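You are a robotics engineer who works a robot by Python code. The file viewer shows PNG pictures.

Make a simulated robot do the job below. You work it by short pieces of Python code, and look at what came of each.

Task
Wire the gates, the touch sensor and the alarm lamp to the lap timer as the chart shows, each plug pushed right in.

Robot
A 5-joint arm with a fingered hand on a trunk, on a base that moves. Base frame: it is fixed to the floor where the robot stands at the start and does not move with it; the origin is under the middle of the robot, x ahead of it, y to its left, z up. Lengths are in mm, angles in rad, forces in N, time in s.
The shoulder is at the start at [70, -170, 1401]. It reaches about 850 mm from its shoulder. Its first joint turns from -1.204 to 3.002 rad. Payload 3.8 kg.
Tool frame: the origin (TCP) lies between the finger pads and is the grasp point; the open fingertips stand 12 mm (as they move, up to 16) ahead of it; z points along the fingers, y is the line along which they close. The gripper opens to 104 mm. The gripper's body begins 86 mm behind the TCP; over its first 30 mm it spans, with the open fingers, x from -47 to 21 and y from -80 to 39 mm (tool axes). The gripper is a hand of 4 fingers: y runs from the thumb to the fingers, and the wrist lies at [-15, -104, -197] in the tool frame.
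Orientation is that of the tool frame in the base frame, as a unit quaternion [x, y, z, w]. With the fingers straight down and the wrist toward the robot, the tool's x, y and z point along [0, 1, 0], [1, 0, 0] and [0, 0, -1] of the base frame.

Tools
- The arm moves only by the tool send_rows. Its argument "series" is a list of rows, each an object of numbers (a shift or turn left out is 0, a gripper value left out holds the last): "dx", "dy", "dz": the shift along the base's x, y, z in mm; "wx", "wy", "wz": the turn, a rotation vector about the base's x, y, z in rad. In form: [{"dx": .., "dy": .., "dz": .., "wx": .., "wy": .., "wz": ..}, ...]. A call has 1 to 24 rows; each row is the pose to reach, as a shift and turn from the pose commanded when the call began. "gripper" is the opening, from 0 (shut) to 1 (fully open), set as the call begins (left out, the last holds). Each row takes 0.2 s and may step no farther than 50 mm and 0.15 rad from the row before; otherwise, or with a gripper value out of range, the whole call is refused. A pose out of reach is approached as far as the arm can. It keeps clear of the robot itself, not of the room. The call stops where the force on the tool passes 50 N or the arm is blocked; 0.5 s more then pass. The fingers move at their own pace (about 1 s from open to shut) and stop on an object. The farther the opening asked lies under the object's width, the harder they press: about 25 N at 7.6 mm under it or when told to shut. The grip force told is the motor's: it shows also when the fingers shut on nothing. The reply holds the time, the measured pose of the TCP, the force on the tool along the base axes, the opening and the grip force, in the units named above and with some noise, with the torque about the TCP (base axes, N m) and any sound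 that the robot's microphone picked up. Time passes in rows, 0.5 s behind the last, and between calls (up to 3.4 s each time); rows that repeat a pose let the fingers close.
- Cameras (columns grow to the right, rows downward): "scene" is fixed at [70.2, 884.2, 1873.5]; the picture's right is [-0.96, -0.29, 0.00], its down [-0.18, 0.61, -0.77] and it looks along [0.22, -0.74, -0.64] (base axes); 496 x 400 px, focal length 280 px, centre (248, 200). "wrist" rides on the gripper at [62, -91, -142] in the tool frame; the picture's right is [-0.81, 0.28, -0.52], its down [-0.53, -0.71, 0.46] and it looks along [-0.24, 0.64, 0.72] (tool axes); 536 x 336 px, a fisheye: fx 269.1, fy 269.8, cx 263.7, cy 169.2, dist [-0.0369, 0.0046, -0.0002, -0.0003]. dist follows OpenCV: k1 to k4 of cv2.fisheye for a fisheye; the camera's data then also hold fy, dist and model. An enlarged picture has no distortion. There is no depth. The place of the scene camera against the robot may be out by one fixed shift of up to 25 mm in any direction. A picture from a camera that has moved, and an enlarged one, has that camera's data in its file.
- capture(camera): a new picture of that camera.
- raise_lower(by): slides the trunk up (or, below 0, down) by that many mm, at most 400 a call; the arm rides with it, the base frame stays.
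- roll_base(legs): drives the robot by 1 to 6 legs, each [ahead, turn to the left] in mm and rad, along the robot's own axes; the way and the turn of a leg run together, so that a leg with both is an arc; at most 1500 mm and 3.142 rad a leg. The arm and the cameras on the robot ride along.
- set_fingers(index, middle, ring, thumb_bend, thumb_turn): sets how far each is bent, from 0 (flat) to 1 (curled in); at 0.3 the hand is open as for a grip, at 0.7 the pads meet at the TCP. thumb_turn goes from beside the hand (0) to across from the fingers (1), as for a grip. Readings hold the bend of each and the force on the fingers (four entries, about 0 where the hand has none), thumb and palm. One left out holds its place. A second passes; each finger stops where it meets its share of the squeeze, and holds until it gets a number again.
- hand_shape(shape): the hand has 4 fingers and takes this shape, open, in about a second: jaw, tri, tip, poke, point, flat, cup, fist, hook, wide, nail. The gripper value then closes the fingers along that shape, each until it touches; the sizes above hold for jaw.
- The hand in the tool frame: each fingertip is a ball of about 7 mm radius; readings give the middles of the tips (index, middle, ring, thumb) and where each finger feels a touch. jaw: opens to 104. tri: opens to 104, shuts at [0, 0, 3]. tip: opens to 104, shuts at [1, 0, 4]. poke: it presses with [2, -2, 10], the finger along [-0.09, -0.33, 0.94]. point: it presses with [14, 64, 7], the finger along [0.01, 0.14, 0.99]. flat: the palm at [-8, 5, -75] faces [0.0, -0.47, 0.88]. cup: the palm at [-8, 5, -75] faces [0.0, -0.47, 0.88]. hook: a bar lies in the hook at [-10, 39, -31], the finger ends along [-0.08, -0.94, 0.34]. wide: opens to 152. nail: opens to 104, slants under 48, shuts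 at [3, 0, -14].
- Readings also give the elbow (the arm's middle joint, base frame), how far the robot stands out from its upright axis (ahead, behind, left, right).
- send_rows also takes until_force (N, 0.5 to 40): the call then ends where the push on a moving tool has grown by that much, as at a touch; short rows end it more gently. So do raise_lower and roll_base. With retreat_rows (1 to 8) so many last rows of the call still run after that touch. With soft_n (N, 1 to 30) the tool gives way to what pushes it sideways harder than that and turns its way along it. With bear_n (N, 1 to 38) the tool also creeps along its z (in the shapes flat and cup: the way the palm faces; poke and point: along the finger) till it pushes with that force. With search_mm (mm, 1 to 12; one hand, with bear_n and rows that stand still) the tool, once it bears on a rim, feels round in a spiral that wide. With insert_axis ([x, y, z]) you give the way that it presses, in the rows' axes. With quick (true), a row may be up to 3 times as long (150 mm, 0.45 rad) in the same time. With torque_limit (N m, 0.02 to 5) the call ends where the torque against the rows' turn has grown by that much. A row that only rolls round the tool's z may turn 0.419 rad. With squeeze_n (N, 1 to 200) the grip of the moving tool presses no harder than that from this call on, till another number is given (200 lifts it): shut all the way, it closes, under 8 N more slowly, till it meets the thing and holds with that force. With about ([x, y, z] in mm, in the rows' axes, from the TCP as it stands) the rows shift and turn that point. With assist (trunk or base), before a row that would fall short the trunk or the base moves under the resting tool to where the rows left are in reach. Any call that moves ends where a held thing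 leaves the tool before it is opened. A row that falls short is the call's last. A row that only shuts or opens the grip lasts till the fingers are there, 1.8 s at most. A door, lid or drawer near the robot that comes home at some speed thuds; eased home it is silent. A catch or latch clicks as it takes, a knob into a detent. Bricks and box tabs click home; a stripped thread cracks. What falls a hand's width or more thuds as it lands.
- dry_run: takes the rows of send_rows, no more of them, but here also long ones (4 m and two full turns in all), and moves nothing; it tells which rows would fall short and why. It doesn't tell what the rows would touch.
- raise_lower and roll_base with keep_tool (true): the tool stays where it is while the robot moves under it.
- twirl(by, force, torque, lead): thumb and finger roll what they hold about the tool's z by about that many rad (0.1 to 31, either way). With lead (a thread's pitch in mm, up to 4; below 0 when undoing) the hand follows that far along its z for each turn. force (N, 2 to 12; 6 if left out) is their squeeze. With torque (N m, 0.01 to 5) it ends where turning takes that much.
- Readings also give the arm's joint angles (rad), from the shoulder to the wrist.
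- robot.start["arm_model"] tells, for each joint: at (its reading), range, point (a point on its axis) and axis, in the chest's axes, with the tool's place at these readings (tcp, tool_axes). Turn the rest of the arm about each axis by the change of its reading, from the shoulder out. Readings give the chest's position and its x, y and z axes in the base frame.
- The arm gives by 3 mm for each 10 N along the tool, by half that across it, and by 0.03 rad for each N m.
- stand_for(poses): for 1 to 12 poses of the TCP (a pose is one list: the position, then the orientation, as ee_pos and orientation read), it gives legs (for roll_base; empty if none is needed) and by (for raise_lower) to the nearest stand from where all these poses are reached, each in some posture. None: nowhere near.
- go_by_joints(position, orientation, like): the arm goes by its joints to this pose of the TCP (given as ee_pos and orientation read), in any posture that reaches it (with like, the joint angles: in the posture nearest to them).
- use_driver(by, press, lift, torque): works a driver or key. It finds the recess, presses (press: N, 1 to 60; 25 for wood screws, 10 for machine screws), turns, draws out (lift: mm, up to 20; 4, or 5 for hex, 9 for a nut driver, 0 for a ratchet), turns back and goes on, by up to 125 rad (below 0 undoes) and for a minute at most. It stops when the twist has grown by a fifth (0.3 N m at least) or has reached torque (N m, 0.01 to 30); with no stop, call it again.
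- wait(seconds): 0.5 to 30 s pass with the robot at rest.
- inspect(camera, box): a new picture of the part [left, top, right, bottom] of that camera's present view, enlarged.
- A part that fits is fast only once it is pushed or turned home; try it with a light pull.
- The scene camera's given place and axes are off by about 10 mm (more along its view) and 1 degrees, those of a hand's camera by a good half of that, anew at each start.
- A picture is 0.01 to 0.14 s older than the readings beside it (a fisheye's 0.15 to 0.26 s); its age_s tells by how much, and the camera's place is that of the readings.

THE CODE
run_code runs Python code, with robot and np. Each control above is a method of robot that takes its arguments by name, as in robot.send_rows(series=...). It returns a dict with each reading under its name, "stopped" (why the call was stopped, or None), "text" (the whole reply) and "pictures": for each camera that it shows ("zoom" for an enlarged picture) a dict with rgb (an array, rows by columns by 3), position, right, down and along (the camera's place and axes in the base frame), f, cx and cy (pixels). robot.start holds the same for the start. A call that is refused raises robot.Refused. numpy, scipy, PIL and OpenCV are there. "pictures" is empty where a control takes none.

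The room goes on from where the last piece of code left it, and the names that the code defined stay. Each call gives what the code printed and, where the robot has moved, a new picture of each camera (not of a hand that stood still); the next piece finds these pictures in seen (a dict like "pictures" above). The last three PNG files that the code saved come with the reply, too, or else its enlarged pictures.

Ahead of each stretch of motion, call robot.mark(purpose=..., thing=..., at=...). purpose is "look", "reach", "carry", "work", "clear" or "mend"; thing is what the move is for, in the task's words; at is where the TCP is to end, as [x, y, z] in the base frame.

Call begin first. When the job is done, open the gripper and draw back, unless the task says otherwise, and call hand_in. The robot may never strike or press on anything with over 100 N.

Request:
begin()

```text
The code runs in /workdir/runs/start0.
t: 0.0
ee_pos: [456.5, -414.9, 1029.4]
orientation: [0.707, 0.707, 0.0, 0.0]
wrist_force: [-0.2, -0.3, 0.2]
wrist_torque: [0.04, 0.01, -0.02]
width: 103.4
grip_force: 0.0
shape: jaw
bend: [0.3, 0.3, 0.3, 0.3, 0.97]
finger forces: [0.0, 0.0, 0.0, 0.1, 0.0, 0.0]
fingertips: [[6.0, 58.0, 2.7], [-11.0, 58.9, 4.1], [-28.7, 58.5, 0.1], [0.2, -59.1, 1.8]]
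joint angles: [-0.925, 2.004, 0.0, 1.866, 0.0, -0.295, 2.004]
elbow: [199.5, -477.0, 1462.9]
trunk travel left (down, up): [-853.0, 87.0]
robot x, y, heading: [-0.4, -0.3, -0.001]
stands out: [532.0, 272.0, 309.0, 551.0]
chest position: [0.1, 0.8, 1401.4]
chest axes: [[1.0, 0.0, 0.0], [0.0, 1.0, 0.0003], [0.0, -0.0003, 1.0]]
at 0 s; pictures: scene, wrist
```

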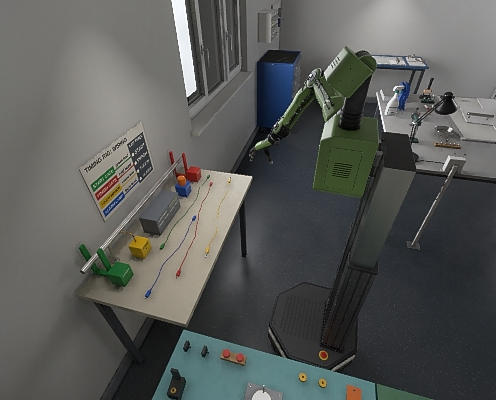

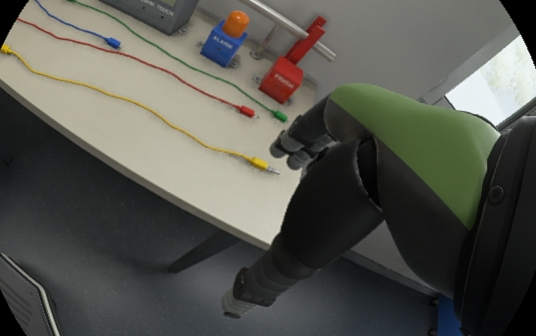

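```python
from PIL import Image
import os
print(robot.start.keys())
for k,v in robot.start.items():
    if k not in('pictures','text'): print(k,v)
for n,p in robot.start['pictures'].items():
    print(n,{k:v for k,v in p.items() if k!='rgb'})
def save(p,name,s=1):
    im=Image.fromarray(np.asarray(p['rgb']).astype('uint8'))
    if s!=1: im=im.resize((im.width*s,im.height*s),Image.LANCZOS)
    im.save(name)
r=robot.inspect(camera='scene',box=[70,115,170,225]); 
print(r['text']); chart=r['pictures']['zoom']; print({k:v for k,v in chart.items() if k!='rgb'}, chart['rgb'].shape)
r=robot.inspect(camera='scene',box=[70,140,260,330]); tab=r['pictures']['zoom']
```

```text
dict_keys(['stopped', 'text', 't', 'ee_pos', 'orientation', 'wrist_force', 'wrist_torque', 'width', 'grip_force', 'shape', 'bend', 'finger forces', 'fingertips', 'joint angles', 'elbow', 'trunk travel left (down, up)', 'robot x, y, heading', 'stands out', 'chest position', 'chest axes', 'pictures', 'arm_model'])
stopped None
t 0.0
ee_pos [456.5, -414.9, 1029.4]
orientation [0.707, 0.707, 0.0, 0.0]
wrist_force [-0.2, -0.3, 0.2]
wrist_torque [0.04, 0.01, -0.02]
width 103.4
grip_force 0.0
shape jaw
bend [0.3, 0.3, 0.3, 0.3, 0.97]
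finger forces [0.0, 0.0, 0.0, 0.1, 0.0, 0.0]
fingertips [[6.0, 58.0, 2.7], [-11.0, 58.9, 4.1], [-28.7, 58.5, 0.1], [0.2, -59.1, 1.8]]
joint angles [-0.925, 2.004, 0.0, 1.866, 0.0, -0.295, 2.004]
elbow [199.5, -477.0, 1462.9]
trunk travel left (down, up) [-853.0, 87.0]
robot x, y, heading [-0.4, -0.3, -0.001]
stands out [532.0, 272.0, 309.0, 551.0]
chest position [0.1, 0.8, 1401.4]
chest axes [[1.0, 0.0, 0.0], [0.0, 1.0, 0.0003], [0.0, -0.0003, 1.0]]
arm_model {'at': [-0.92502, 2.00329, 0.0, 1.86558, 0.0, -0.29479, 2.00329], 'range': [[-1.15192, 2.96706], [-0.40143, 2.56563], [0.0, 0.0], [0.03491, 2.51327], [0.0, 0.0], [-2.00713, 2.00713], [-3.00197, 3.00197]], 'point': [[69.9, -100.0, 0.1], [69.9, -169.2, 0.1], [104.0, -261.7, 25.8], [201.4, -477.4, 62.2], [259.5, -479.3, -13.5], [351.8, -428.5, -174.9], [384.9, -428.5, -218.9]], 'axis': [[0.0, -1.0, 0.0003], [-0.6019, 0.0002, 0.7986], [0.0, 0.0, 0.0], [0.725, 0.4194, 0.5463], [0.0, 0.0, 0.0], [0.725, 0.4194, 0.5463], [0.6019, -0.0002, -0.7986]], 'slides': [False, False, False, False, False, False, False], 'tcp': [456.3, -413.5, -372.2], 'tool_axes': [[-0.0001, 1.0, -0.0003], [1.0, 0.0001, 0.0001], [0.0001, -0.0003, -1.0]]}
scene {'position': array([  70.2,  884.2, 1873.5]), 'right': array([-0.957 , -0.2902,  0.    ]), 'down': array([-0.1847,  0.6089, -0.7715]), 'along': array([ 0.2239, -0.7383, -0.6363]), 'f': 280.0, 'cx': 248.0, 'cy': 200.0, 'age_s': 0.078}
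wrist {'position': array([ 365.9, -351.4, 1169.5]), 'right': array([ 0.2753, -0.8106,  0.5168]), 'down': array([-0.7139, -0.5325, -0.4549]), 'along': array([ 0.644 , -0.2437, -0.7252]), 'f': 269.1, 'cx': 263.7, 'cy': 169.2, 'fy': 269.8, 'dist': array([-0.0369,  0.0046, -0.0002, -0.0003]), 'model': 'fisheye', 'age_s': 0.249}
3.64 times; it has an f, cx and cy of its own
{'position': array([  70.2,  884.2, 1873.5]), 'right': array([-0.957 , -0.2902,  0.    ]), 'down': array([-0.1847,  0.6089, -0.7715]), 'along': array([ 0.2239, -0.7383, -0.6363]), 'f': 1018.0, 'cx': 713.5, 'cy': 309.1, 'age_s': 0.078} (400, 496, 3)
at 0 s; pictures: 002_zoom.png, 003_zoom.png
```

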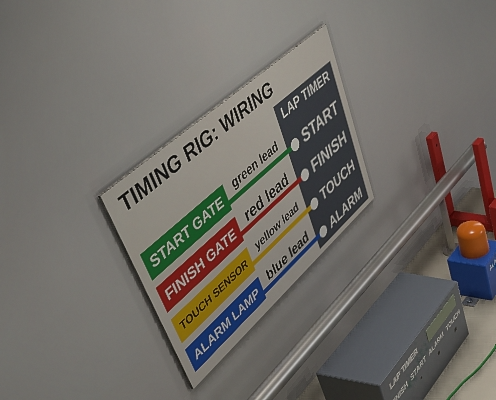

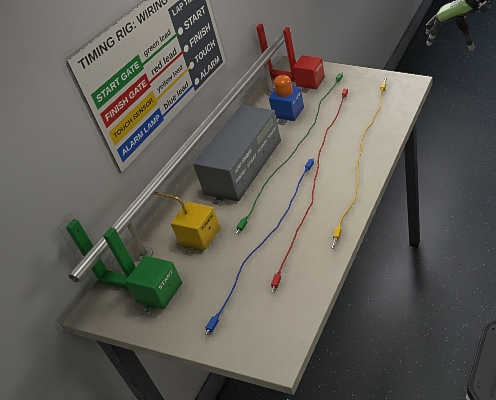

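```python
Z={}
def zoom(cam,box,name=None):
    r=robot.inspect(camera=cam,box=[int(b) for b in box]); p=r['pictures']['zoom']
    if name: Z[name]=p
    return p
a=zoom('scene',[130,180,195,240],'s_timer')
b=zoom('scene',[95,230,175,305],'s_left')
c=zoom('scene',[165,155,245,215],'s_right')
```

```text
at 0 s; pictures: 004_zoom.png, 005_zoom.png, 006_zoom.png
```

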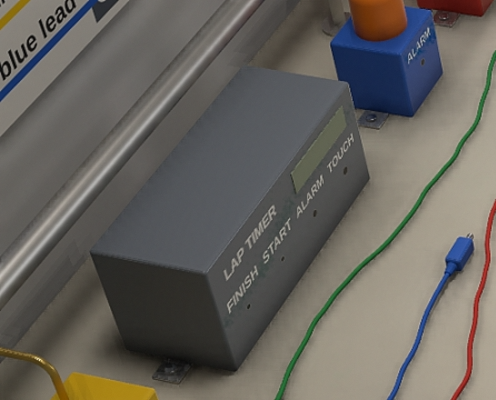

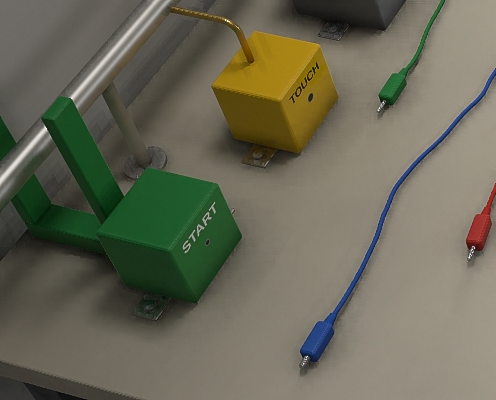

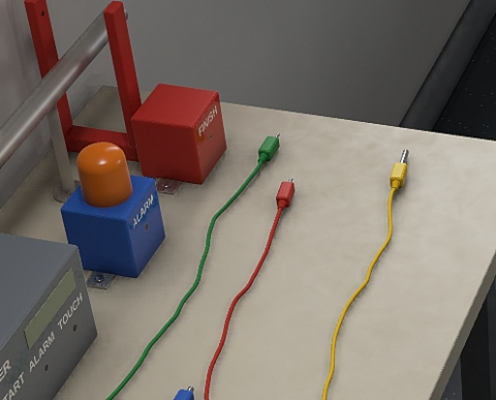

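```python
a=zoom('wrist',[190,0,330,130],'w_right')
b=zoom('wrist',[90,0,210,70],'w_timer')
c=zoom('wrist',[225,95,305,185],'w_plugs')
for k,p in Z.items(): print(k,{k:v for k,v in p.items() if k!='rgb'},p['rgb'].shape)
```

```text
s_timer {'position': array([  70.2,  884.2, 1873.5]), 'right': array([-0.957 , -0.2902,  0.    ]), 'down': array([-0.1847,  0.6089, -0.7715]), 'along': array([ 0.2239, -0.7383, -0.6363]), 'f': 1866.4, 'cx': 818.0, 'cy': 133.3, 'age_s': 0.078} (400, 496, 3)
s_left {'position': array([  70.2,  884.2, 1873.5]), 'right': array([-0.957 , -0.2902,  0.    ]), 'down': array([-0.1847,  0.6089, -0.7715]), 'along': array([ 0.2239, -0.7383, -0.6363]), 'f': 1493.1, 'cx': 850.7, 'cy': -160.0, 'age_s': 0.078} (400, 496, 3)
s_right {'position': array([  70.2,  884.2, 1873.5]), 'right': array([-0.957 , -0.2902,  0.    ]), 'down': array([-0.1847,  0.6089, -0.7715]), 'along': array([ 0.2239, -0.7383, -0.6363]), 'f': 1735.7, 'cx': 514.6, 'cy': 293.0, 'age_s': 0.078} (400, 496, 3)
w_right {'position': array([ 365.9, -351.4, 1169.5]), 'right': array([ 0.2753, -0.8106,  0.5168]), 'down': array([-0.7139, -0.5325, -0.4549]), 'along': array([ 0.644 , -0.2437, -0.7252]), 'f': 847.0, 'cx': 282.9, 'cy': 654.0, 'age_s': 0.249} (536, 536, 3)
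w_timer {'position': array([ 365.9, -351.4, 1169.5]), 'right': array([ 0.2753, -0.8106,  0.5168]), 'down': array([-0.7139, -0.5325, -0.4549]), 'along': array([ 0.644 , -0.2437, -0.7252]), 'f': 723.3, 'cx': 690.2, 'cy': 745.6, 'age_s': 0.249} (536, 536, 3)
w_plugs {'position': array([ 365.9, -351.4, 1169.5]), 'right': array([ 0.2753, -0.8106,  0.5168]), 'down': array([-0.7139, -0.5325, -0.4549]), 'along': array([ 0.644 , -0.2437, -0.7252]), 'f': 1554.8, 'cx': 260.0, 'cy': 443.9, 'age_s': 0.249} (536, 536, 3)
at 0 s; pictures: 007_zoom.png, 008_zoom.png, 009_zoom.png
```

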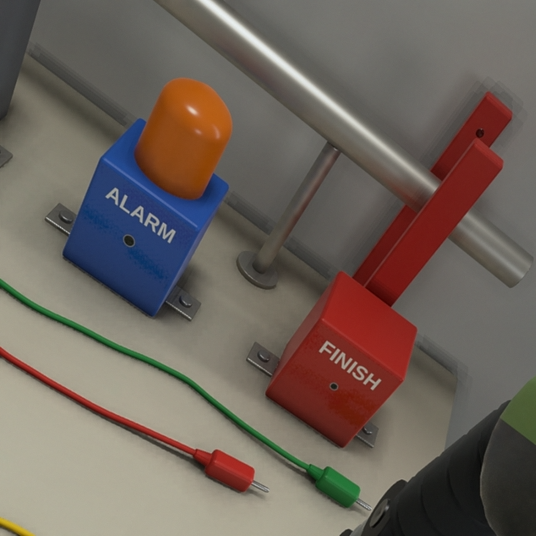

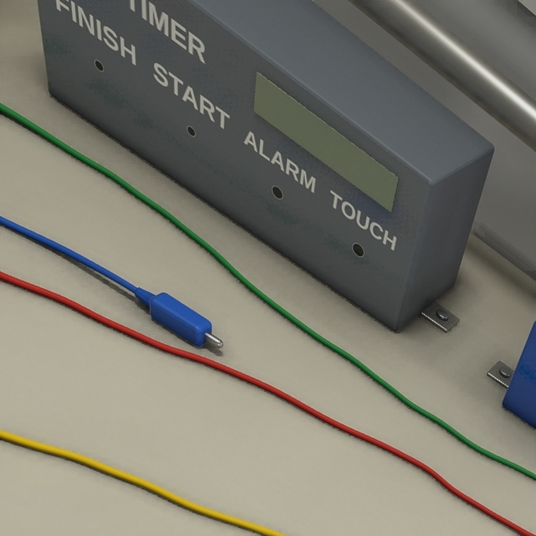

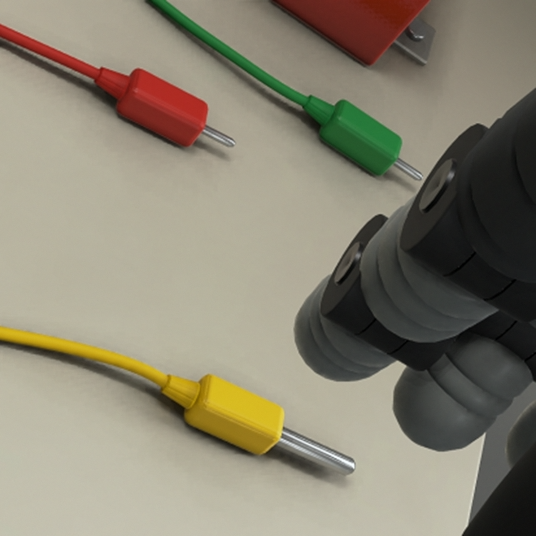

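```python
import cv2
from scipy.spatial.transform import Rotation as Rot
np.set_printoptions(precision=2,suppress=True,linewidth=160)
def ray(p,u,v):
    if p.get('model')=='fisheye':
        K=np.array([[p['f'],0,p['cx']],[0,p['fy'],p['cy']],[0,0,1.]])
        x,y=cv2.fisheye.undistortPoints(np.array([[[u,v]]],float),K,np.array(p['dist']))[0,0]
    else:
        x=(u-p['cx'])/p['f']; y=(v-p['cy'])/p['f']
    d=x*np.array(p['right'])+y*np.array(p['down'])+np.array(p['along'])
    return np.array(p['position'],float),d/np.linalg.norm(d)
def tri(*rs):
    A=np.zeros((3,3));b=np.zeros(3)
    for o,d in rs:
        M=np.eye(3)-np.outer(d,d);A+=M;b+=M@o
    X=np.linalg.solve(A,b)
    return X,[round(float(np.linalg.norm(np.cross(X-o,d))),2) for o,d in rs]
def onz(p,u,v,z):
    o,d=ray(p,u,v); return o+d*(z-o[2])/d[2]
def proj(p,X):
    X=np.asarray(X,float)-p['position']; c=np.array([X@p['right'],X@p['down'],X@p['along']])
    if p.get('model')=='fisheye':
        r=np.hypot(c[0],c[1]);th=np.arctan2(r,c[2]);k=p['dist']
        td=th*(1+k[0]*th**2+k[1]*th**4+k[2]*th**6+k[3]*th**8)
        return np.array([p['cx']+p['f']*td*c[0]/r,p['cy']+p['fy']*td*c[1]/r])
    return np.array([p['cx']+p['f']*c[0]/c[2],p['cy']+p['f']*c[1]/c[2]])
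pairs={'alarm':(('s_right',148,227),('w_right',129,241)),
'finish':(('s_right',210,139),('w_right',334,386)),
'tF':(('s_timer',249,306),('w_timer',99,65)),
'tS':(('s_timer',282,258),('w_timer',191,131)),
'tA':(('s_timer',315,213),('w_timer',278,192)),
'tT':(('s_timer',345,170),('w_timer',358,250)),
'timer corner':(('s_timer',369,178),('w_timer',397,332)),
'timer top corner':(('s_timer',348,83),('w_timer',430,183)),
'ytip':(('s_right',406,151),('w_plugs',354,467)),
'ybody':(('s_right',399,175),('w_plugs',235,413)),
'rbody':(('s_right',286,193),('w_plugs',162,107)),
'gbody':(('s_right',269,148),('w_plugs',361,138)),
'bbody':(('s_timer',459,254),('w_timer',181,318)),
'screw':(('s_timer',372,118),('w_right',66,217)),
}
for k,(a,b) in pairs.items():
    print(k,*tri(ray(Z[a[0]],*a[1:]),ray(Z[b[0]],*b[1:])))
print(robot.start['arm_model'])
```

```text
alarm [ 790.04 -272.14  885.43] [13.58, 13.58]
finish [ 783.62 -406.31  897.72] [11.53, 11.53]
tF [798.16  26.27 866.33] [15.84, 15.84]
tS [798.33 -26.83 868.69] [15.24, 15.24]
tA [797.33 -79.85 871.68] [15.45, 15.45]
tT [ 796.4  -131.68  874.64] [14.64, 14.64]
timer corner [ 797.95 -163.66  840.57] [16.26, 16.26]
timer top corner [ 796.37 -164.15  939.34] [11.58, 11.58]
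ytip [ 602.02 -460.81  889.22] [18.35, 18.35]
ybody [ 599.99 -429.52  882.1 ] [19.47, 19.47]
rbody [ 697.33 -380.36  870.68] [15.41, 15.41]
gbody [ 736.22 -436.98  876.86] [12.59, 12.59]
bbody [688.04 -99.51 840.59] [19.53, 19.53]
screw [ 825.16 -228.25  849.06] [14.74, 14.74]
{'at': [-0.92502, 2.00329, 0.0, 1.86558, 0.0, -0.29479, 2.00329], 'range': [[-1.15192, 2.96706], [-0.40143, 2.56563], [0.0, 0.0], [0.03491, 2.51327], [0.0, 0.0], [-2.00713, 2.00713], [-3.00197, 3.00197]], 'point': [[69.9, -100.0, 0.1], [69.9, -169.2, 0.1], [104.0, -261.7, 25.8], [201.4, -477.4, 62.2], [259.5, -479.3, -13.5], [351.8, -428.5, -174.9], [384.9, -428.5, -218.9]], 'axis': [[0.0, -1.0, 0.0003], [-0.6019, 0.0002, 0.7986], [0.0, 0.0, 0.0], [0.725, 0.4194, 0.5463], [0.0, 0.0, 0.0], [0.725, 0.4194, 0.5463], [0.6019, -0.0002, -0.7986]], 'slides': [False, False, False, False, False, False, False], 'tcp': [456.3, -413.5, -372.2], 'tool_axes': [[-0.0001, 1.0, -0.0003], [1.0, 0.0001, 0.0001], [0.0001, -0.0003, -1.0]]}
at 0 s; pictures: none, as the robot has not moved
```

```python
a=zoom('scene',[235,125,300,178],'s_hand')
b=zoom('wrist',[200,110,380,330],'w_hand')
c=zoom('scene',[60,200,400,400],'s_floor')
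R0=Rot.from_quat(robot.start['orientation']).as_matrix(); P0=np.array(robot.start['ee_pos'])
for t in robot.start['fingertips']:
    X=P0+R0@np.array(t); print(X,proj(Z['s_hand'],X),proj(Z['w_hand'],X),proj(Z['w_plugs'],X))
```

```text
[ 514.5 -408.9 1026.7] [ 34.56 279.34] [230.7 102.9] [360.02 367.3 ]
[ 515.4 -425.9 1025.3] [ 40.48 269.36] [262.46 125.81] [451.85 433.53]
[ 515.  -443.6 1029.3] [ 48.08 253.26] [301.94 145.11] [565.99 489.32]
[ 397.4 -414.7 1027.6] [186.65 298.64] [144.3  423.37] [ 110.25 1293.77]
at 0 s; pictures: 010_zoom.png, 011_zoom.png, 012_zoom.png
```

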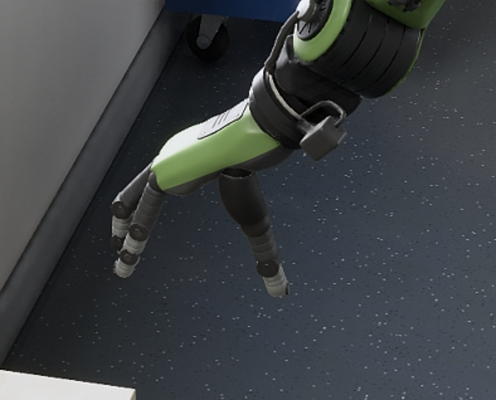

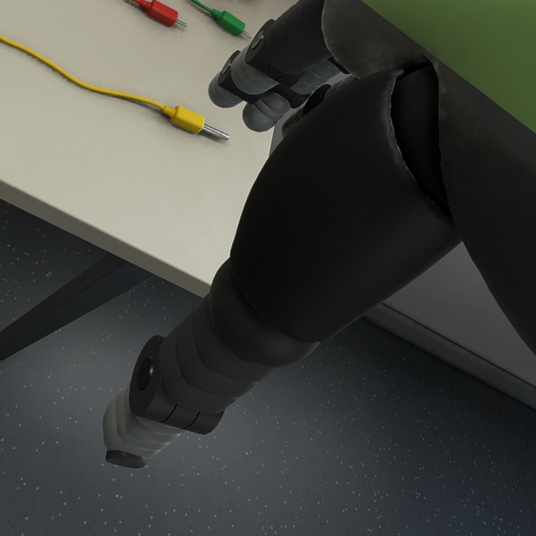

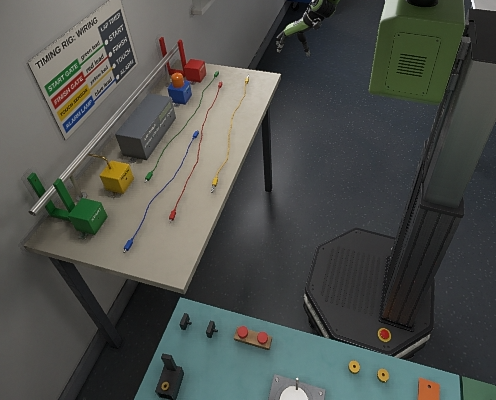

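```python
from scipy.optimize import least_squares
def camR(p): return np.array([p['right'],p['down'],p['along']]).T
def orth(M):
    U,S,Vt=np.linalg.svd(M); return U@Vt
def corr(p,d):
    # d: 3 rot (cam axes, rad), 3 shift (cam axes, mm)
    q=dict(p); R=orth(camR(p)); R2=R@Rot.from_rotvec(d[:3]).as_matrix()
    q['position']=np.array(p['position'])+R@np.array(d[3:6]); q['right'],q['down'],q['along']=R2.T
    return q
tips0=[P0+R0@np.array(t) for t in robot.start['fingertips']]
obs=[]
for k,(a,b) in pairs.items(): obs+= [(k,)+a,(k,)+b]
known=[(tips0[0],'s_hand',124,268),(tips0[3],'s_hand',276,287),(tips0[0],'w_plugs',342,334),(tips0[1],'w_plugs',443,400),(tips0[3],'w_hand',132,432)]
names=list(pairs)
X0=np.array([tri(ray(Z[a[0]],*a[1:]),ray(Z[b[0]],*b[1:]))[0] for a,b in pairs.values()])
def res(x):
    ds,dw=x[:6],x[6:12]; X=dict(zip(names,x[12:].reshape(-1,3)))
    r=[]
    C={k:corr(p,ds if k[0]=='s' else dw) for k,p in Z.items()}
    for k,c,u,v in obs: r+=list((proj(C[c],X[k])-[u,v])/1.5)
    for P,c,u,v in known: r+=list((proj(C[c],P)-[u,v])/(3 if c[0]=='s' else 8))
    r+=list(ds[:3]/0.015)+list(ds[3:]/18)+list(dw[:3]/0.009)+list(dw[3:]/4)
    for a,b in [('tF','tT'),('tS','tA'),('tF','tS'),('rbody','gbody'),('rbody','ybody'),('rbody','bbody')]: r.append((X[a][2]-X[b][2])/0.7)
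    r+=list((X['timer corner']-X['timer top corner'])[:2]/1.5)
    return np.array(r)
s=least_squares(res,np.r_[np.zeros(12),X0.ravel()],x_scale='jac')
print(s.cost,np.degrees(s.x[:3]),s.x[3:6],np.degrees(s.x[6:9]),s.x[9:12])
for n,X in zip(names,s.x[12:].reshape(-1,3)): print(n,X)
print(s.fun)
DS,DW=s.x[:6].copy(),s.x[6:12].copy()
```

```text
8.15241000474697 [-0.16 -1.7   0.08] [-20.16   3.53   0.42] [-0.41 -0.3   0.35] [3.29 2.36 5.66]
alarm [ 868.69 -270.79  844.73]
finish [ 879.3  -429.52  842.91]
tF [853.93  51.53 844.69]
tS [857.02  -4.05 844.66]
tA [859.64 -60.05 844.7 ]
tT [ 862.26 -115.54  844.63]
timer corner [ 866.06 -150.59  805.82]
timer top corner [ 865.29 -149.75  912.1 ]
ytip [ 691.19 -507.24  811.64]
ybody [ 682.27 -463.13  812.27]
rbody [ 781.68 -398.26  812.23]
gbody [ 832.11 -468.79  812.17]
bbody [743.09 -80.65 812.09]
screw [ 901.89 -222.24  809.24]
[-0.11 -0.21 -0.12  0.09 -0.31 -0.82 -0.48  0.3  -0.12 -0.   -0.08  0.17  0.23  0.19  0.2  -0.26 -0.13 -0.1  -0.11  0.15  0.21  0.18  0.19 -0.24  0.23 -0.03
 -0.48 -0.13 -0.19  0.09  0.44  0.08 -0.12 -0.18 -0.05  0.04 -0.22 -0.02 -0.03  0.08 -0.01  0.84  0.18  0.02  0.37  0.41  0.16 -0.18 -0.03 -0.36 -0.12 -0.06
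 -0.03 -0.06 -0.04  0.03 -0.07  0.18  0.22 -0.    0.44  0.24 -0.27  0.49  0.21 -1.3  -0.19 -1.98  0.09 -1.12  0.2   0.02 -0.79 -0.58  0.68  0.82  0.59  1.41
  0.09 -0.06  0.04  0.08 -0.06  0.19  0.52 -0.56]
at 0 s; pictures: none, as the robot has not moved
```

```python
S0=corr(robot.start['pictures']['scene'],DS)
def Cs(n): return corr(Z[n],DS)
for n,u,v,z in [('start sock',208,243,845),('touch sock',310,97,845),('g body L',393,87,812),('g tip L',379,110,812),('b body L',318,340,812),('b tip L',304,365,812),('r body L',480,231,812),('r tip L',470,259,812),('start box front bottom corner',194,302,805),('start box far bottom',242,237,805),('touch box near',298,152,805),('touch far',338,95,805)]:
    print(n,onz(Cs('s_left'),u,v,z))
T=corr(tab,DS)
for n,u,v,z in [('table FL',294,391,805),('table FR',432,77,805),('table BL',62,324,805),('y body L',337,232,812),('y tip L',333,247,812),('leg foot R',414,246,0)]:
    print(n,onz(T,u,v,z))
F=Cs('s_floor')
for n,u,v,z in [('teal corner',181,297,800),('teal edge',459,376,800),('teal corner',181,297,900),('teal edge',459,376,900),('base',357,228,150),('base',318,247,150),('base',304,296,150),('base',334,338,150),('leg L foot',117,346,0)]:
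    print(n,onz(F,u,v,z))
a=zoom('scene',[140,225,225,305],'s_plugsL')
b=zoom('scene',[70,215,160,295],'s_start')
c=zoom('scene',[130,300,330,400],'s_teal')
```

```text
start sock [837.33 366.9  845.  ]
touch sock [846.76 207.22 845.  ]
g body L [803.4 151.6 812. ]
g tip L [800.93 179.74 812.  ]
b body L [719.07 401.39 812.  ]
b tip L [717.03 423.74 812.  ]
r body L [646.16 270.24 812.  ]
r tip L [640.41 297.6  812.  ]
start box front bottom corner [841.44 398.69 805.  ]
start box far bottom [842.31 332.52 805.  ]
touch box near [849.43 239.53 805.  ]
touch far [852.45 170.6  805.  ]
table FL [498.57 472.97 805.  ]
table FR [ 556.9  -562.56  805.  ]
table BL [1018.7   491.66  805.  ]
y body L [577.45 107.92 812.  ]
y tip L [567.82 150.75 812.  ]
leg foot R [ 626.83 -518.58    0.  ]
teal corner [504.1  487.36 800.  ]
teal edge [-188.63  457.45  800.  ]
teal corner [465.32 525.15 900.  ]
teal edge [-162.7   498.04  900.  ]
base [  99.52 -319.81  150.  ]
base [ 255.88 -163.31  150.  ]
base [258.64  79.54 150.  ]
base [103.79 204.6  150.  ]
leg L foot [974.27 455.29   0.  ]
at 0 s; pictures: 013_zoom.png, 014_zoom.png, 015_zoom.png
```

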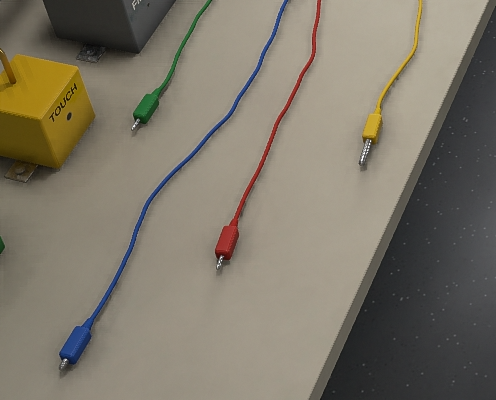

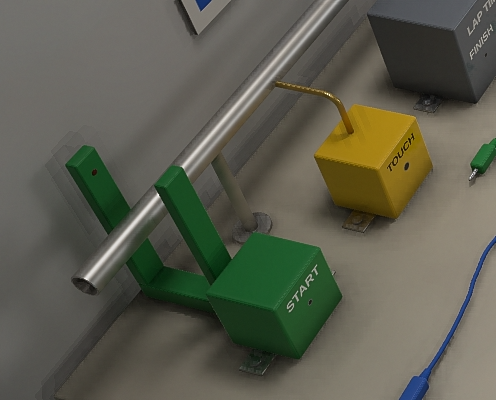

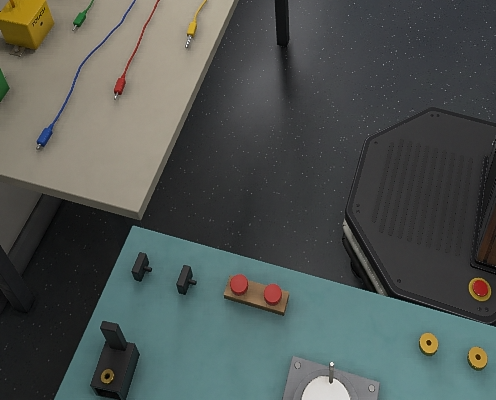

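```python
AM=robot.start['arm_model']
JI=[0,1,3,5,6]
Q0=np.array(AM['at'])[JI]; RNG=np.array(AM['range'])[JI]
PT=np.array(AM['point'])[JI]; AX=np.array(AM['axis'])[JI]; AX=AX/np.linalg.norm(AX,axis=1)[:,None]
TCP0=np.array(AM['tcp']); RT0=orth(np.array(AM['tool_axes']).T)
def rod(a,t):
    K=np.array([[0,-a[2],a[1]],[a[2],0,-a[0]],[-a[1],a[0],0]]); return np.eye(3)+np.sin(t)*K+(1-np.cos(t))*K@K
def fk(q,full=False):
    R=np.eye(3);t=np.zeros(3);pts=[]
    for i in range(5):
        pts.append(R@PT[i]+t)
        Ri=rod(AX[i],q[i]-Q0[i]); ti=PT[i]-Ri@PT[i]
        t=R@ti+t; R=R@Ri
    if full: return R@TCP0+t,R@RT0,pts
    return R@TCP0+t,R@RT0
def Rz(a): return rod(np.array([0,0,1.]),a)
def fkw(q,zc,base,full=False):
    o=fk(q,full); B=Rz(base[2]); c=np.array([base[0],base[1],zc])
    if full: return B@o[0]+c,B@o[1],[B@p+c for p in o[2]]
    return B@o[0]+c,B@o[1]
p,R,pts=fk(np.zeros(5),True); print(p,R,pts)
def Rtool(yaw,lean=0,roll=0,side=1):
    # pin direction = yaw; side=+1: pin on tool +x, -1: on tool -x; lean: hand leans back from the pin; roll about the pin
    R=np.array([[1,0,0],[0,-1,0],[0,0,-1.]]) if side>0 else np.array([[-1,0,0],[0,1,0],[0,0,-1.]])
    return Rz(yaw)@rod(np.array([1.,0,0]),roll)@rod(np.array([0,1.,0]),-lean)@R
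print(Rtool(np.pi/2),Rtool(0,0.3))
def ik(P,R,base,x0):
    def f(x):
        p,r=fkw(x[:5],x[5]*1000,base)
        return np.r_[(p-P)/200,Rot.from_matrix(r@R.T).as_rotvec()]
    lo=np.r_[RNG[:,0],0.56];hi=np.r_[RNG[:,1],1.488]
    s=least_squares(f,np.clip(x0,lo+1e-4,hi-1e-4),bounds=(lo,hi),max_nfev=60)
    return s.x,np.linalg.norm(s.fun)
rng=np.random.default_rng(0)
def ikall(P,R,base,n=14):
    out=[]
    for i in range(n):
        x0=np.r_[rng.uniform(RNG[:,0],RNG[:,1]),rng.uniform(1.0,1.48)]
        x,e=ik(P,R,base,x0)
        if e<2e-3 and not any(np.linalg.norm(x-y)<0.05 for y in out): out.append(x)
    return out
import time;t=time.time()
print(ikall(P0,R0,(0,0,0)),time.time()-t)
```

```text
[  34.68 -154.5  -843.31] [[-0.   0.8 -0.6]
 [ 1.  -0.  -0. ]
 [-0.  -0.6 -0.8]] [array([  69.9, -100. ,    0.1]), array([  69.92, -169.2 ,    0.11]), array([  99.56, -169.34, -339.39]), array([  69.87, -169.49, -622.84]), array([  69.91, -169.47, -677.9 ])]
[[ 0.  1.  0.]
 [ 1. -0.  0.]
 [ 0.  0. -1.]] [[ 0.96  0.    0.3 ]
 [ 0.   -1.    0.  ]
 [ 0.3   0.   -0.96]]
[array([-0.93,  2.  ,  1.86, -0.29,  2.  ,  1.4 ])] 2.1687445640563965
at 0 s; pictures: none, as the robot has not moved
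```

```python
# axes at zero pose
def axes(q):
    R=np.eye(3);o=[]
    for i in range(5):
        o.append(R@AX[i]); R=R@rod(AX[i],q[i]-Q0[i])
    return np.array(o)
print(axes(np.zeros(5)))
SH=np.array([69.92,-169.3,0.1]); E0=np.array([29.65,0,-339.5]); F0=np.array([-29.69,0,-283.45])
p,RZ,pts=fk(np.zeros(5),True)
WT=RZ.T@(pts[3]-p); HT=RZ.T@np.array([0,0,-1.]); print(WT,HT)
def Ry(a): return rod(np.array([0,1.,0]),a)
def Rx(a): return rod(np.array([1.,0,0]),a)
def wrap(a): return (a+np.pi)%(2*np.pi)-np.pi
L1=np.linalg.norm(E0);L2=np.linalg.norm(F0)
a0=np.arctan2(E0[0],-E0[2]); b0=np.arctan2(F0[0],-F0[2])
def arm_sol(d,h,xt,br):
    # d (...,3) wrist-shoulder in chest axes; h hand axis; xt tool x
    D=np.linalg.norm(d,axis=-1); c=(D**2-L1**2-L2**2)/(2*L1*L2)
    ok=abs(c)<1; q4=np.arccos(np.clip(c,-1,1))+a0-b0
    wx=E0[0]+L2*np.sin(b0+q4); wz=E0[2]-L2*np.cos(b0+q4)
    s=d[...,1]/wz; ok&=abs(s)<1; q2=np.arcsin(np.clip(s,-1,1))
    if br: q2=np.pi-q2
    z2=wz*np.cos(q2)
    q1=wrap(np.arctan2(d[...,0],-d[...,2])-np.arctan2(wx,-z2)-0.9)+0.9
    c1,s1,c2,s2=np.cos(q1),np.sin(q1),np.cos(q2),np.sin(q2)
    ex=np.stack([c1,0*c1,s1],-1); ez1=np.stack([-s1,0*c1,c1],-1); ey1=np.stack([0*c1,1+0*c1,0*c1],-1)
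    ey=c2[...,None]*ey1-s2[...,None]*ez1; ez=s2[...,None]*ey1+c2[...,None]*ez1
    r=(ey*h).sum(-1)
    t=np.arctan2((ex*h).sum(-1),-(ez*h).sum(-1)); q6=wrap(t-q4)
    ex3=np.cos(t)[...,None]*ex+np.sin(t)[...,None]*ez
    q7=np.arctan2(-(ex3*xt).sum(-1),(ey*xt).sum(-1))
    q=np.stack([q1,q2,q4,q6,q7],-1)
    return q,r,ok
ZC=np.arange(1000,1489,2.0)
def iks(P,R,base,zc=ZC,margin=0.0):
    B=Rz(base[2]); W=B.T@(P+R@WT-np.array([base[0],base[1],0])); h=B.T@R@HT; xt=B.T@R[:,0]
    d=W-SH-np.outer(zc,[0,0,1]); out=[]
    for br in (0,1):
        q,r,ok=arm_sol(d,h,xt,br)
        ok&=((q>RNG[:,0]+margin)&(q<RNG[:,1]-margin)).all(-1)
        for i in np.where(ok[:-1]&ok[1:]&(r[:-1]*r[1:]<=0)&(abs(r[:-1]-r[1:])<0.2))[0]:
            f=r[i]/(r[i]-r[i+1]+1e-15); out.append(np.r_[q[i]+f*(q[i+1]-q[i]),zc[i]+f*(zc[i+1]-zc[i])])
    return out
print(iks(P0,R0,(0,0,0)))
for i in range(5):
    q=rng.uniform(RNG[:,0],RNG[:,1]); p,R=fkw(q,1300,(10,20,0.3)); print(q,iks(p,R,(10,20,0.3)))
```

```text
[[ 0. -1.  0.]
 [-1. -0. -0.]
 [ 0. -1.  0.]
 [ 0. -1.  0.]
 [ 0. -0. -1.]]
[ -15.08 -104.55 -197.26] [0.  0.6 0.8]
[array([  -0.92,    2.  ,    1.86,   -0.29,   -2.  , 1401.86])]
[ 0.56  1.78  1.8   1.73 -2.31] [array([   0.56,    1.78,    1.8 ,    1.73,    2.31, 1300.04])]
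[ 1.85  2.35  2.43 -1.95  2.18] [array([   1.85,    2.35,    2.43,   -1.95,   -2.18, 1300.3 ])]
[2.89 2.44 0.4  1.9  2.34] [array([   2.89,    2.44,    0.4 ,    1.9 ,   -2.34, 1300.08])]
[2.24 1.02 0.61 1.21 2.54] [array([   2.24,    1.02,    0.61,    1.21,   -2.54, 1299.9 ])]
[-0.06  1.2   1.13  1.73 -2.76] [array([  -0.06,    1.2 ,    1.13,    1.73,    2.76, 1300.38])]
at 0 s; pictures: none, as the robot has not moved
```

```python
_as=arm_sol
def arm_sol(d,h,xt,br,_as=_as):
    q,r,ok=_as(d,h,xt,br); q[...,4]*=-1; return q,r,ok
print(iks(P0,R0,(0,0,0)))
import matplotlib
matplotlib.use('Agg')
import matplotlib.pyplot as plt
ZC=np.arange(1000,1489,4.0)
def fmap(R,z):
    xs=np.arange(100,851,30); ys=np.arange(-800,501,30); M=np.full((len(xs),len(ys)),np.nan)
    for i,x in enumerate(xs):
        for j,y in enumerate(ys):
            s=iks(np.array([x,y,z],float),R,(0,0,0),ZC,0.05)
            if s: M[i,j]=max(a[5] for a in s)
    return xs,ys,M
def plotmaps(cases,name):
    n=len(cases); fig,ax=plt.subplots((n+2)//3,3,figsize=(15,3.3*((n+2)//3)))
    for a,(t,R,z) in zip(ax.ravel(),cases):
        xs,ys,M=fmap(R,z); m=a.pcolormesh(ys,xs,M,vmin=1000,vmax=1490,cmap='turbo'); a.invert_xaxis(); a.set_title(t); a.set_aspect('equal'); a.grid(); plt.colorbar(m,ax=a)
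    plt.tight_layout(); plt.savefig(name,dpi=80); plt.close()
d=np.radians
t=time.time()
cases=[(f'yaw {y} lean 10 side+',Rtool(d(y),d(10)),815) for y in (90,45,0,-45,-90,-135,180,135)]+[('yaw 0 lean10 roll -30',Rtool(0,d(10),d(30)),845)]
plotmaps(cases,'m1.png'); print(time.time()-t)
print(Rtool(0,d(10),d(30))@HT)
```

```text
[array([  -0.92,    2.  ,    1.86,   -0.29,    2.  , 1401.86])]
Traceback (most recent call last):
  File "code10", line 6, in <module>
    import matplotlib
ModuleNotFoundError: No module named 'matplotlib'
at 0 s; pictures: none, as the robot has not moved
```

```python
ZC=np.arange(1000,1489,4.0)
def fmap(R,z):
    xs=np.arange(100,851,30); ys=np.arange(-800,501,30); M=np.full((len(xs),len(ys)),np.nan)
    for i,x in enumerate(xs):
        for j,y in enumerate(ys):
            s=iks(np.array([x,y,z],float),R,(0,0,0),ZC,0.05)
            if s: M[i,j]=max(a[5] for a in s)
    return xs,ys,M
def plotmaps(cases,name):
    ims=[]
    for t,R,z in cases:
        xs,ys,M=fmap(R,z); A=M[::-1,::-1]
        im=cv2.applyColorMap(np.nan_to_num((A-1000)/490*255).astype('uint8'),cv2.COLORMAP_TURBO); im[np.isnan(A)]=255
        im=cv2.resize(im,None,fx=10,fy=10,interpolation=cv2.INTER_NEAREST)
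        for x in range(200,851,200):
            v=int((xs[-1]-x)/3+5); cv2.line(im,(0,v),(im.shape[1],v),(128,128,128),1); cv2.putText(im,str(x),(0,v),0,0.4,(0,0,0))
        for y in range(-800,501,200):
            u=int((ys[-1]-y)/3+5); cv2.line(im,(u,0),(u,im.shape[0]),(128,128,128),1); cv2.putText(im,str(y),(u,im.shape[0]-3),0,0.4,(0,0,0))
        cv2.putText(im,t,(60,14),0,0.5,(0,0,0)); ims.append(cv2.copyMakeBorder(im,2,2,2,2,cv2.BORDER_CONSTANT))
    while len(ims)%3: ims.append(ims[0]*0+255)
    cv2.imwrite(name,np.vstack([np.hstack(ims[i:i+3]) for i in range(0,len(ims),3)]))
d=np.radians
t=time.time()
cases=[(f'yaw {y} lean 10 side+',Rtool(d(y),d(10)),815) for y in (90,45,0,-45,-90,-135,180,135)]+[('yaw 0 lean10 roll 30',Rtool(0,d(10),d(30)),845)]
plotmaps(cases,'m1.png'); print(time.time()-t)
print(Rtool(0,d(10),d(30))@HT)
```

```text
10.721996784210205
[ 0.14 -0.13 -0.98]
at 0 s; pictures: m1.png
```

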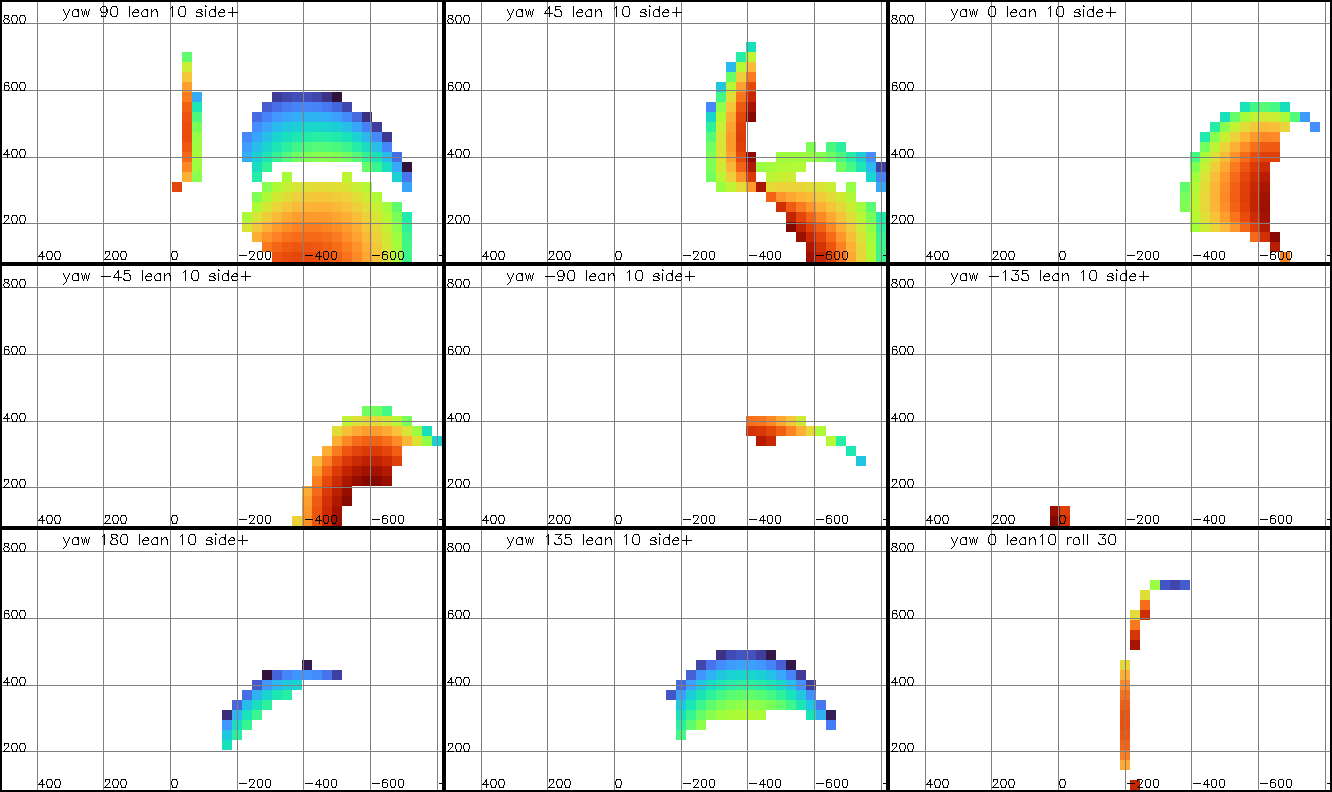

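```python
def show(r,keys=('t','stopped','ee_pos','orientation','wrist_force','wrist_torque','width','grip_force','joint angles','robot x, y, heading','chest position')):
    global LAST
    LAST=r
    print({k:r.get(k) for k in keys})
robot.mark(purpose='reach',thing='plug (pinch shape)',at=[456,-415,1029])
r=robot.hand_shape(shape='tip'); print(r['text']); LAST=r
a=zoom('scene',[235,125,300,178],'s_hand2')
b=zoom('wrist',[200,110,380,330],'w_hand2')
```

```text
t: 0.9
ee_pos: [456.5, -414.9, 1029.3]
orientation: [0.707, 0.707, 0.0, 0.0]
wrist_force: [0.8, 0.1, -0.2]
wrist_torque: [0.0, 0.01, 0.0]
width: 103.3
grip_force: 0.1
shape: tip
bend: [0.31, 0.9, 0.92, 0.3, 0.97]
finger forces: [0.1, 0.0, 0.1, 0.0, 0.1, 0.0]
fingertips: [[1.0, 58.2, 3.9], [-9.1, -3.0, -43.2], [-25.1, -6.4, -50.0], [0.2, -59.1, 1.8]]
joint angles: [-0.925, 2.004, 0.0, 1.866, 0.0, -0.295, 2.004]
elbow: [199.5, -478.1, 1462.2]
trunk travel left (down, up): [-853.0, 87.0]
robot x, y, heading: [-0.4, -0.3, -0.001]
stands out: [523.0, 272.0, 309.0, 551.0]
chest position: [-0.0, 0.8, 1401.4]
chest axes: [[1.0, 0.0, 0.0], [0.0, 1.0, 0.0003], [0.0, -0.0003, 1.0]]
at 1 s; pictures: scene, wrist, 017_zoom.png, 018_zoom.png
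```

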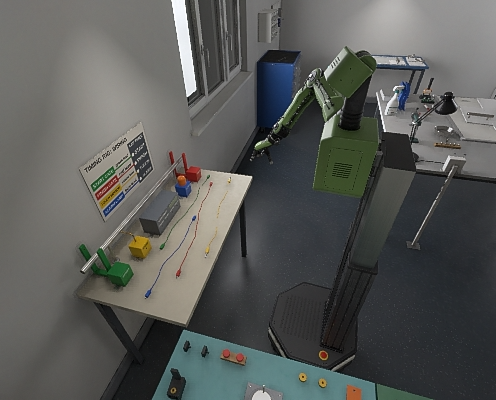

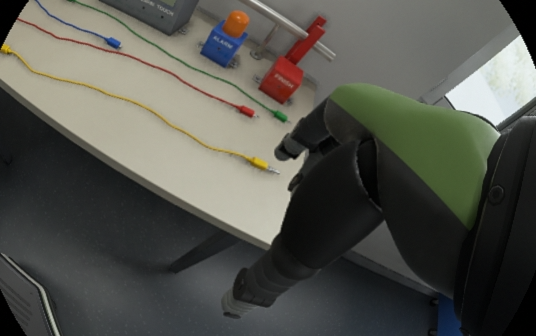

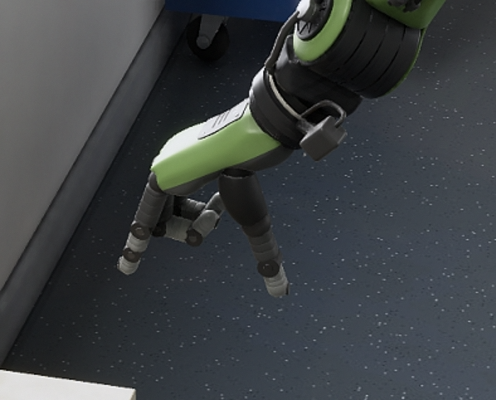

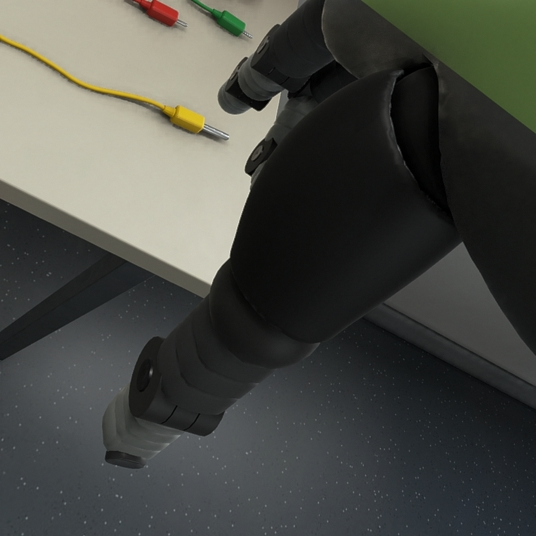

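```python
def Cw(n): return corr(Z[n],DW)
for n,a,b in [('post top near',('s_right',114,6),('w_right',488,152)),('lamp top',('s_right',101,152),('w_right',196,98)),('finish box top front R',('s_right',218,93),('w_right',402,381)),('finish box top front L',('s_right',195,134),('w_right',309,323)),('finish top back R',('s_right',159,84),('w_right',417,327)),('alarm top front L',('s_right',129,220),('w_right',100,158)),('alarm bottom front L',('s_right',136,277),('w_right',63,258)),('timer top back R',('s_timer',246,66),('w_timer',494,148)),('rail end',('s_right',118,14),('w_right',522,270)),('rail post foot',('s_right',68,190),('w_right',259,268))]:
    print(n,*tri(ray(Cs(a[0]),*a[1:]),ray(Cw(b[0]),*b[1:])))
c=zoom('scene',[280,30,430,200],'s_chest')
c=zoom('scene',[255,260,385,385],'s_base')
c=zoom('scene',[210,130,320,270],'s_leg')
```

```text
post top near [ 961.27 -424.65  988.99] [0.74, 0.74]
lamp top [ 900.82 -266.17  928.52] [1.55, 1.55]
finish box top front R [ 880.7  -463.02  876.91] [0.3, 0.3]
finish box top front L [ 872.3  -390.98  874.01] [0.33, 0.33]
finish top back R [ 947.13 -458.81  879.08] [0.13, 0.13]
alarm top front L [ 865.46 -236.87  879.12] [0.67, 0.67]
alarm bottom front L [ 870.84 -238.12  804.94] [1.19, 1.19]
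timer top back R [ 960.64 -145.83  912.48] [0.35, 0.35]
rail end [1008.54 -500.77  930.68] [0.83, 0.83]
rail post foot [1005.43 -344.06  808.28] [0.57, 0.57]
at 1 s; pictures: 020_zoom.png, 021_zoom.png, 022_zoom.png
```

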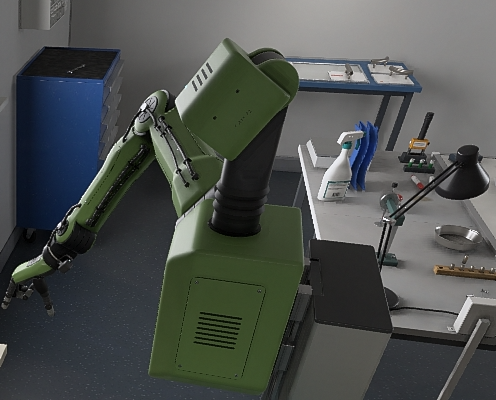

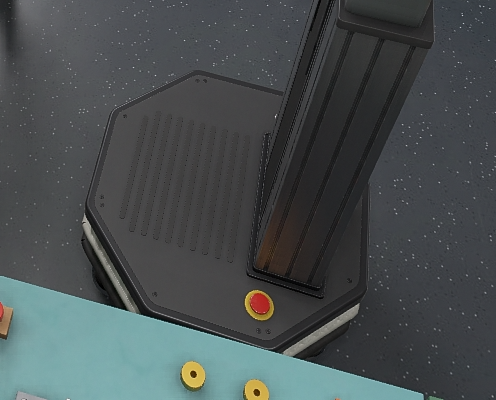

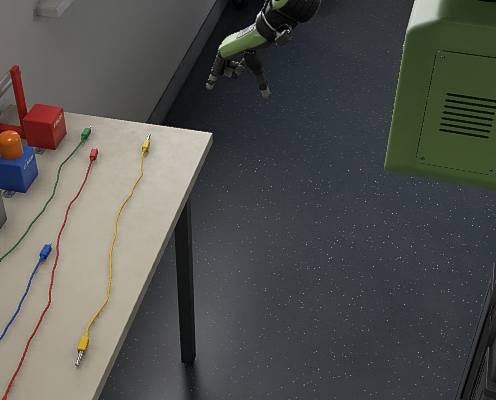

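```python
def ony(p,u,v,y):
    o,dd=ray(p,u,v); return o+dd*(y-o[1])/dd[1]
for y in (309,250,200,150):
    print(y,[ony(Cs('s_chest'),u,v,y).round(0) for u,v in [(167,257),(149,374),(264,393),(303,266)]])
for z in (150,200,250,300):
    print(z,[onz(Cs('s_base'),u,v,z)[:2].round(0) for u,v in [(196,71),(110,108),(86,212),(141,312),(276,350),(364,300),(248,275),(322,297)]])
print(onz(Cs('s_leg'),188,362,0),onz(Cs('s_leg'),212,133,805))
for y in (0,-100,-170):
    print(y,[ony(Cs('s_chest'),u,v,y).round(0) for u,v in [(228,39),(176,104),(232,158),(290,100),(204,200),(300,208)]])
print(proj(Cs('s_chest'),[70,-170,1401]),proj(Cs('s_chest'),[199.5,-477,1463]),proj(Cs('s_chest'),[0,0,1401]))
```

```text
309 [array([ 117.,  309., 1576.]), array([ 116.,  309., 1437.]), array([  -1.,  309., 1438.]), array([  -1.,  309., 1583.])]
250 [array([ 120.,  250., 1546.]), array([ 119.,  250., 1393.]), array([ -10.,  250., 1395.]), array([ -10.,  250., 1554.])]
200 [array([ 122.,  200., 1520.]), array([ 121.,  200., 1356.]), array([ -18.,  200., 1358.]), array([ -18.,  200., 1530.])]
150 [array([ 125.,  150., 1495.]), array([ 124.,  150., 1319.]), array([ -25.,  150., 1320.]), array([ -25.,  150., 1505.])]
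150 [array([ 106., -317.]), array([ 265., -171.]), array([257.,  63.]), array([117., 209.]), array([-118.,  198.]), array([-260.,   67.]), array([-57.,  86.]), array([-188.,   85.])]
200 [array([ 105., -282.]), array([ 260., -141.]), array([252.,  87.]), array([116., 228.]), array([-112.,  218.]), array([-250.,   91.]), array([-53., 110.]), array([-180.,  108.])]
250 [array([ 105., -247.]), array([ 255., -110.]), array([247., 111.]), array([115., 248.]), array([-106.,  238.]), array([-240.,  115.]), array([-48., 133.]), array([-172.,  132.])]
300 [array([ 104., -212.]), array([250., -79.]), array([242., 135.]), array([114., 268.]), array([-100.,  258.]), array([-230.,  139.]), array([-44., 157.]), array([-164.,  155.])]
[ 626.22 -520.52    0.  ] [ 557.06 -562.9   805.  ]
0 [array([ 103.,    0., 1701.]), array([ 151.,    0., 1626.]), array([  72.,   -0., 1567.]), array([  20.,    0., 1640.]), array([  96.,    0., 1508.]), array([ -24.,    0., 1511.])]
-100 [array([ 104., -100., 1681.]), array([ 157., -100., 1599.]), array([  70., -100., 1532.]), array([  12., -100., 1614.]), array([  97., -100., 1468.]), array([ -37., -100., 1471.])]
-170 [array([ 105., -170., 1668.]), array([ 162., -170., 1580.]), array([  68., -170., 1509.]), array([   7., -170., 1595.]), array([  97., -170., 1439.]), array([ -45., -170., 1442.])]
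[217.   224.54] [165.04 121.11] [260.37 280.85]
at 1 s; pictures: none, as the robot has not moved
```

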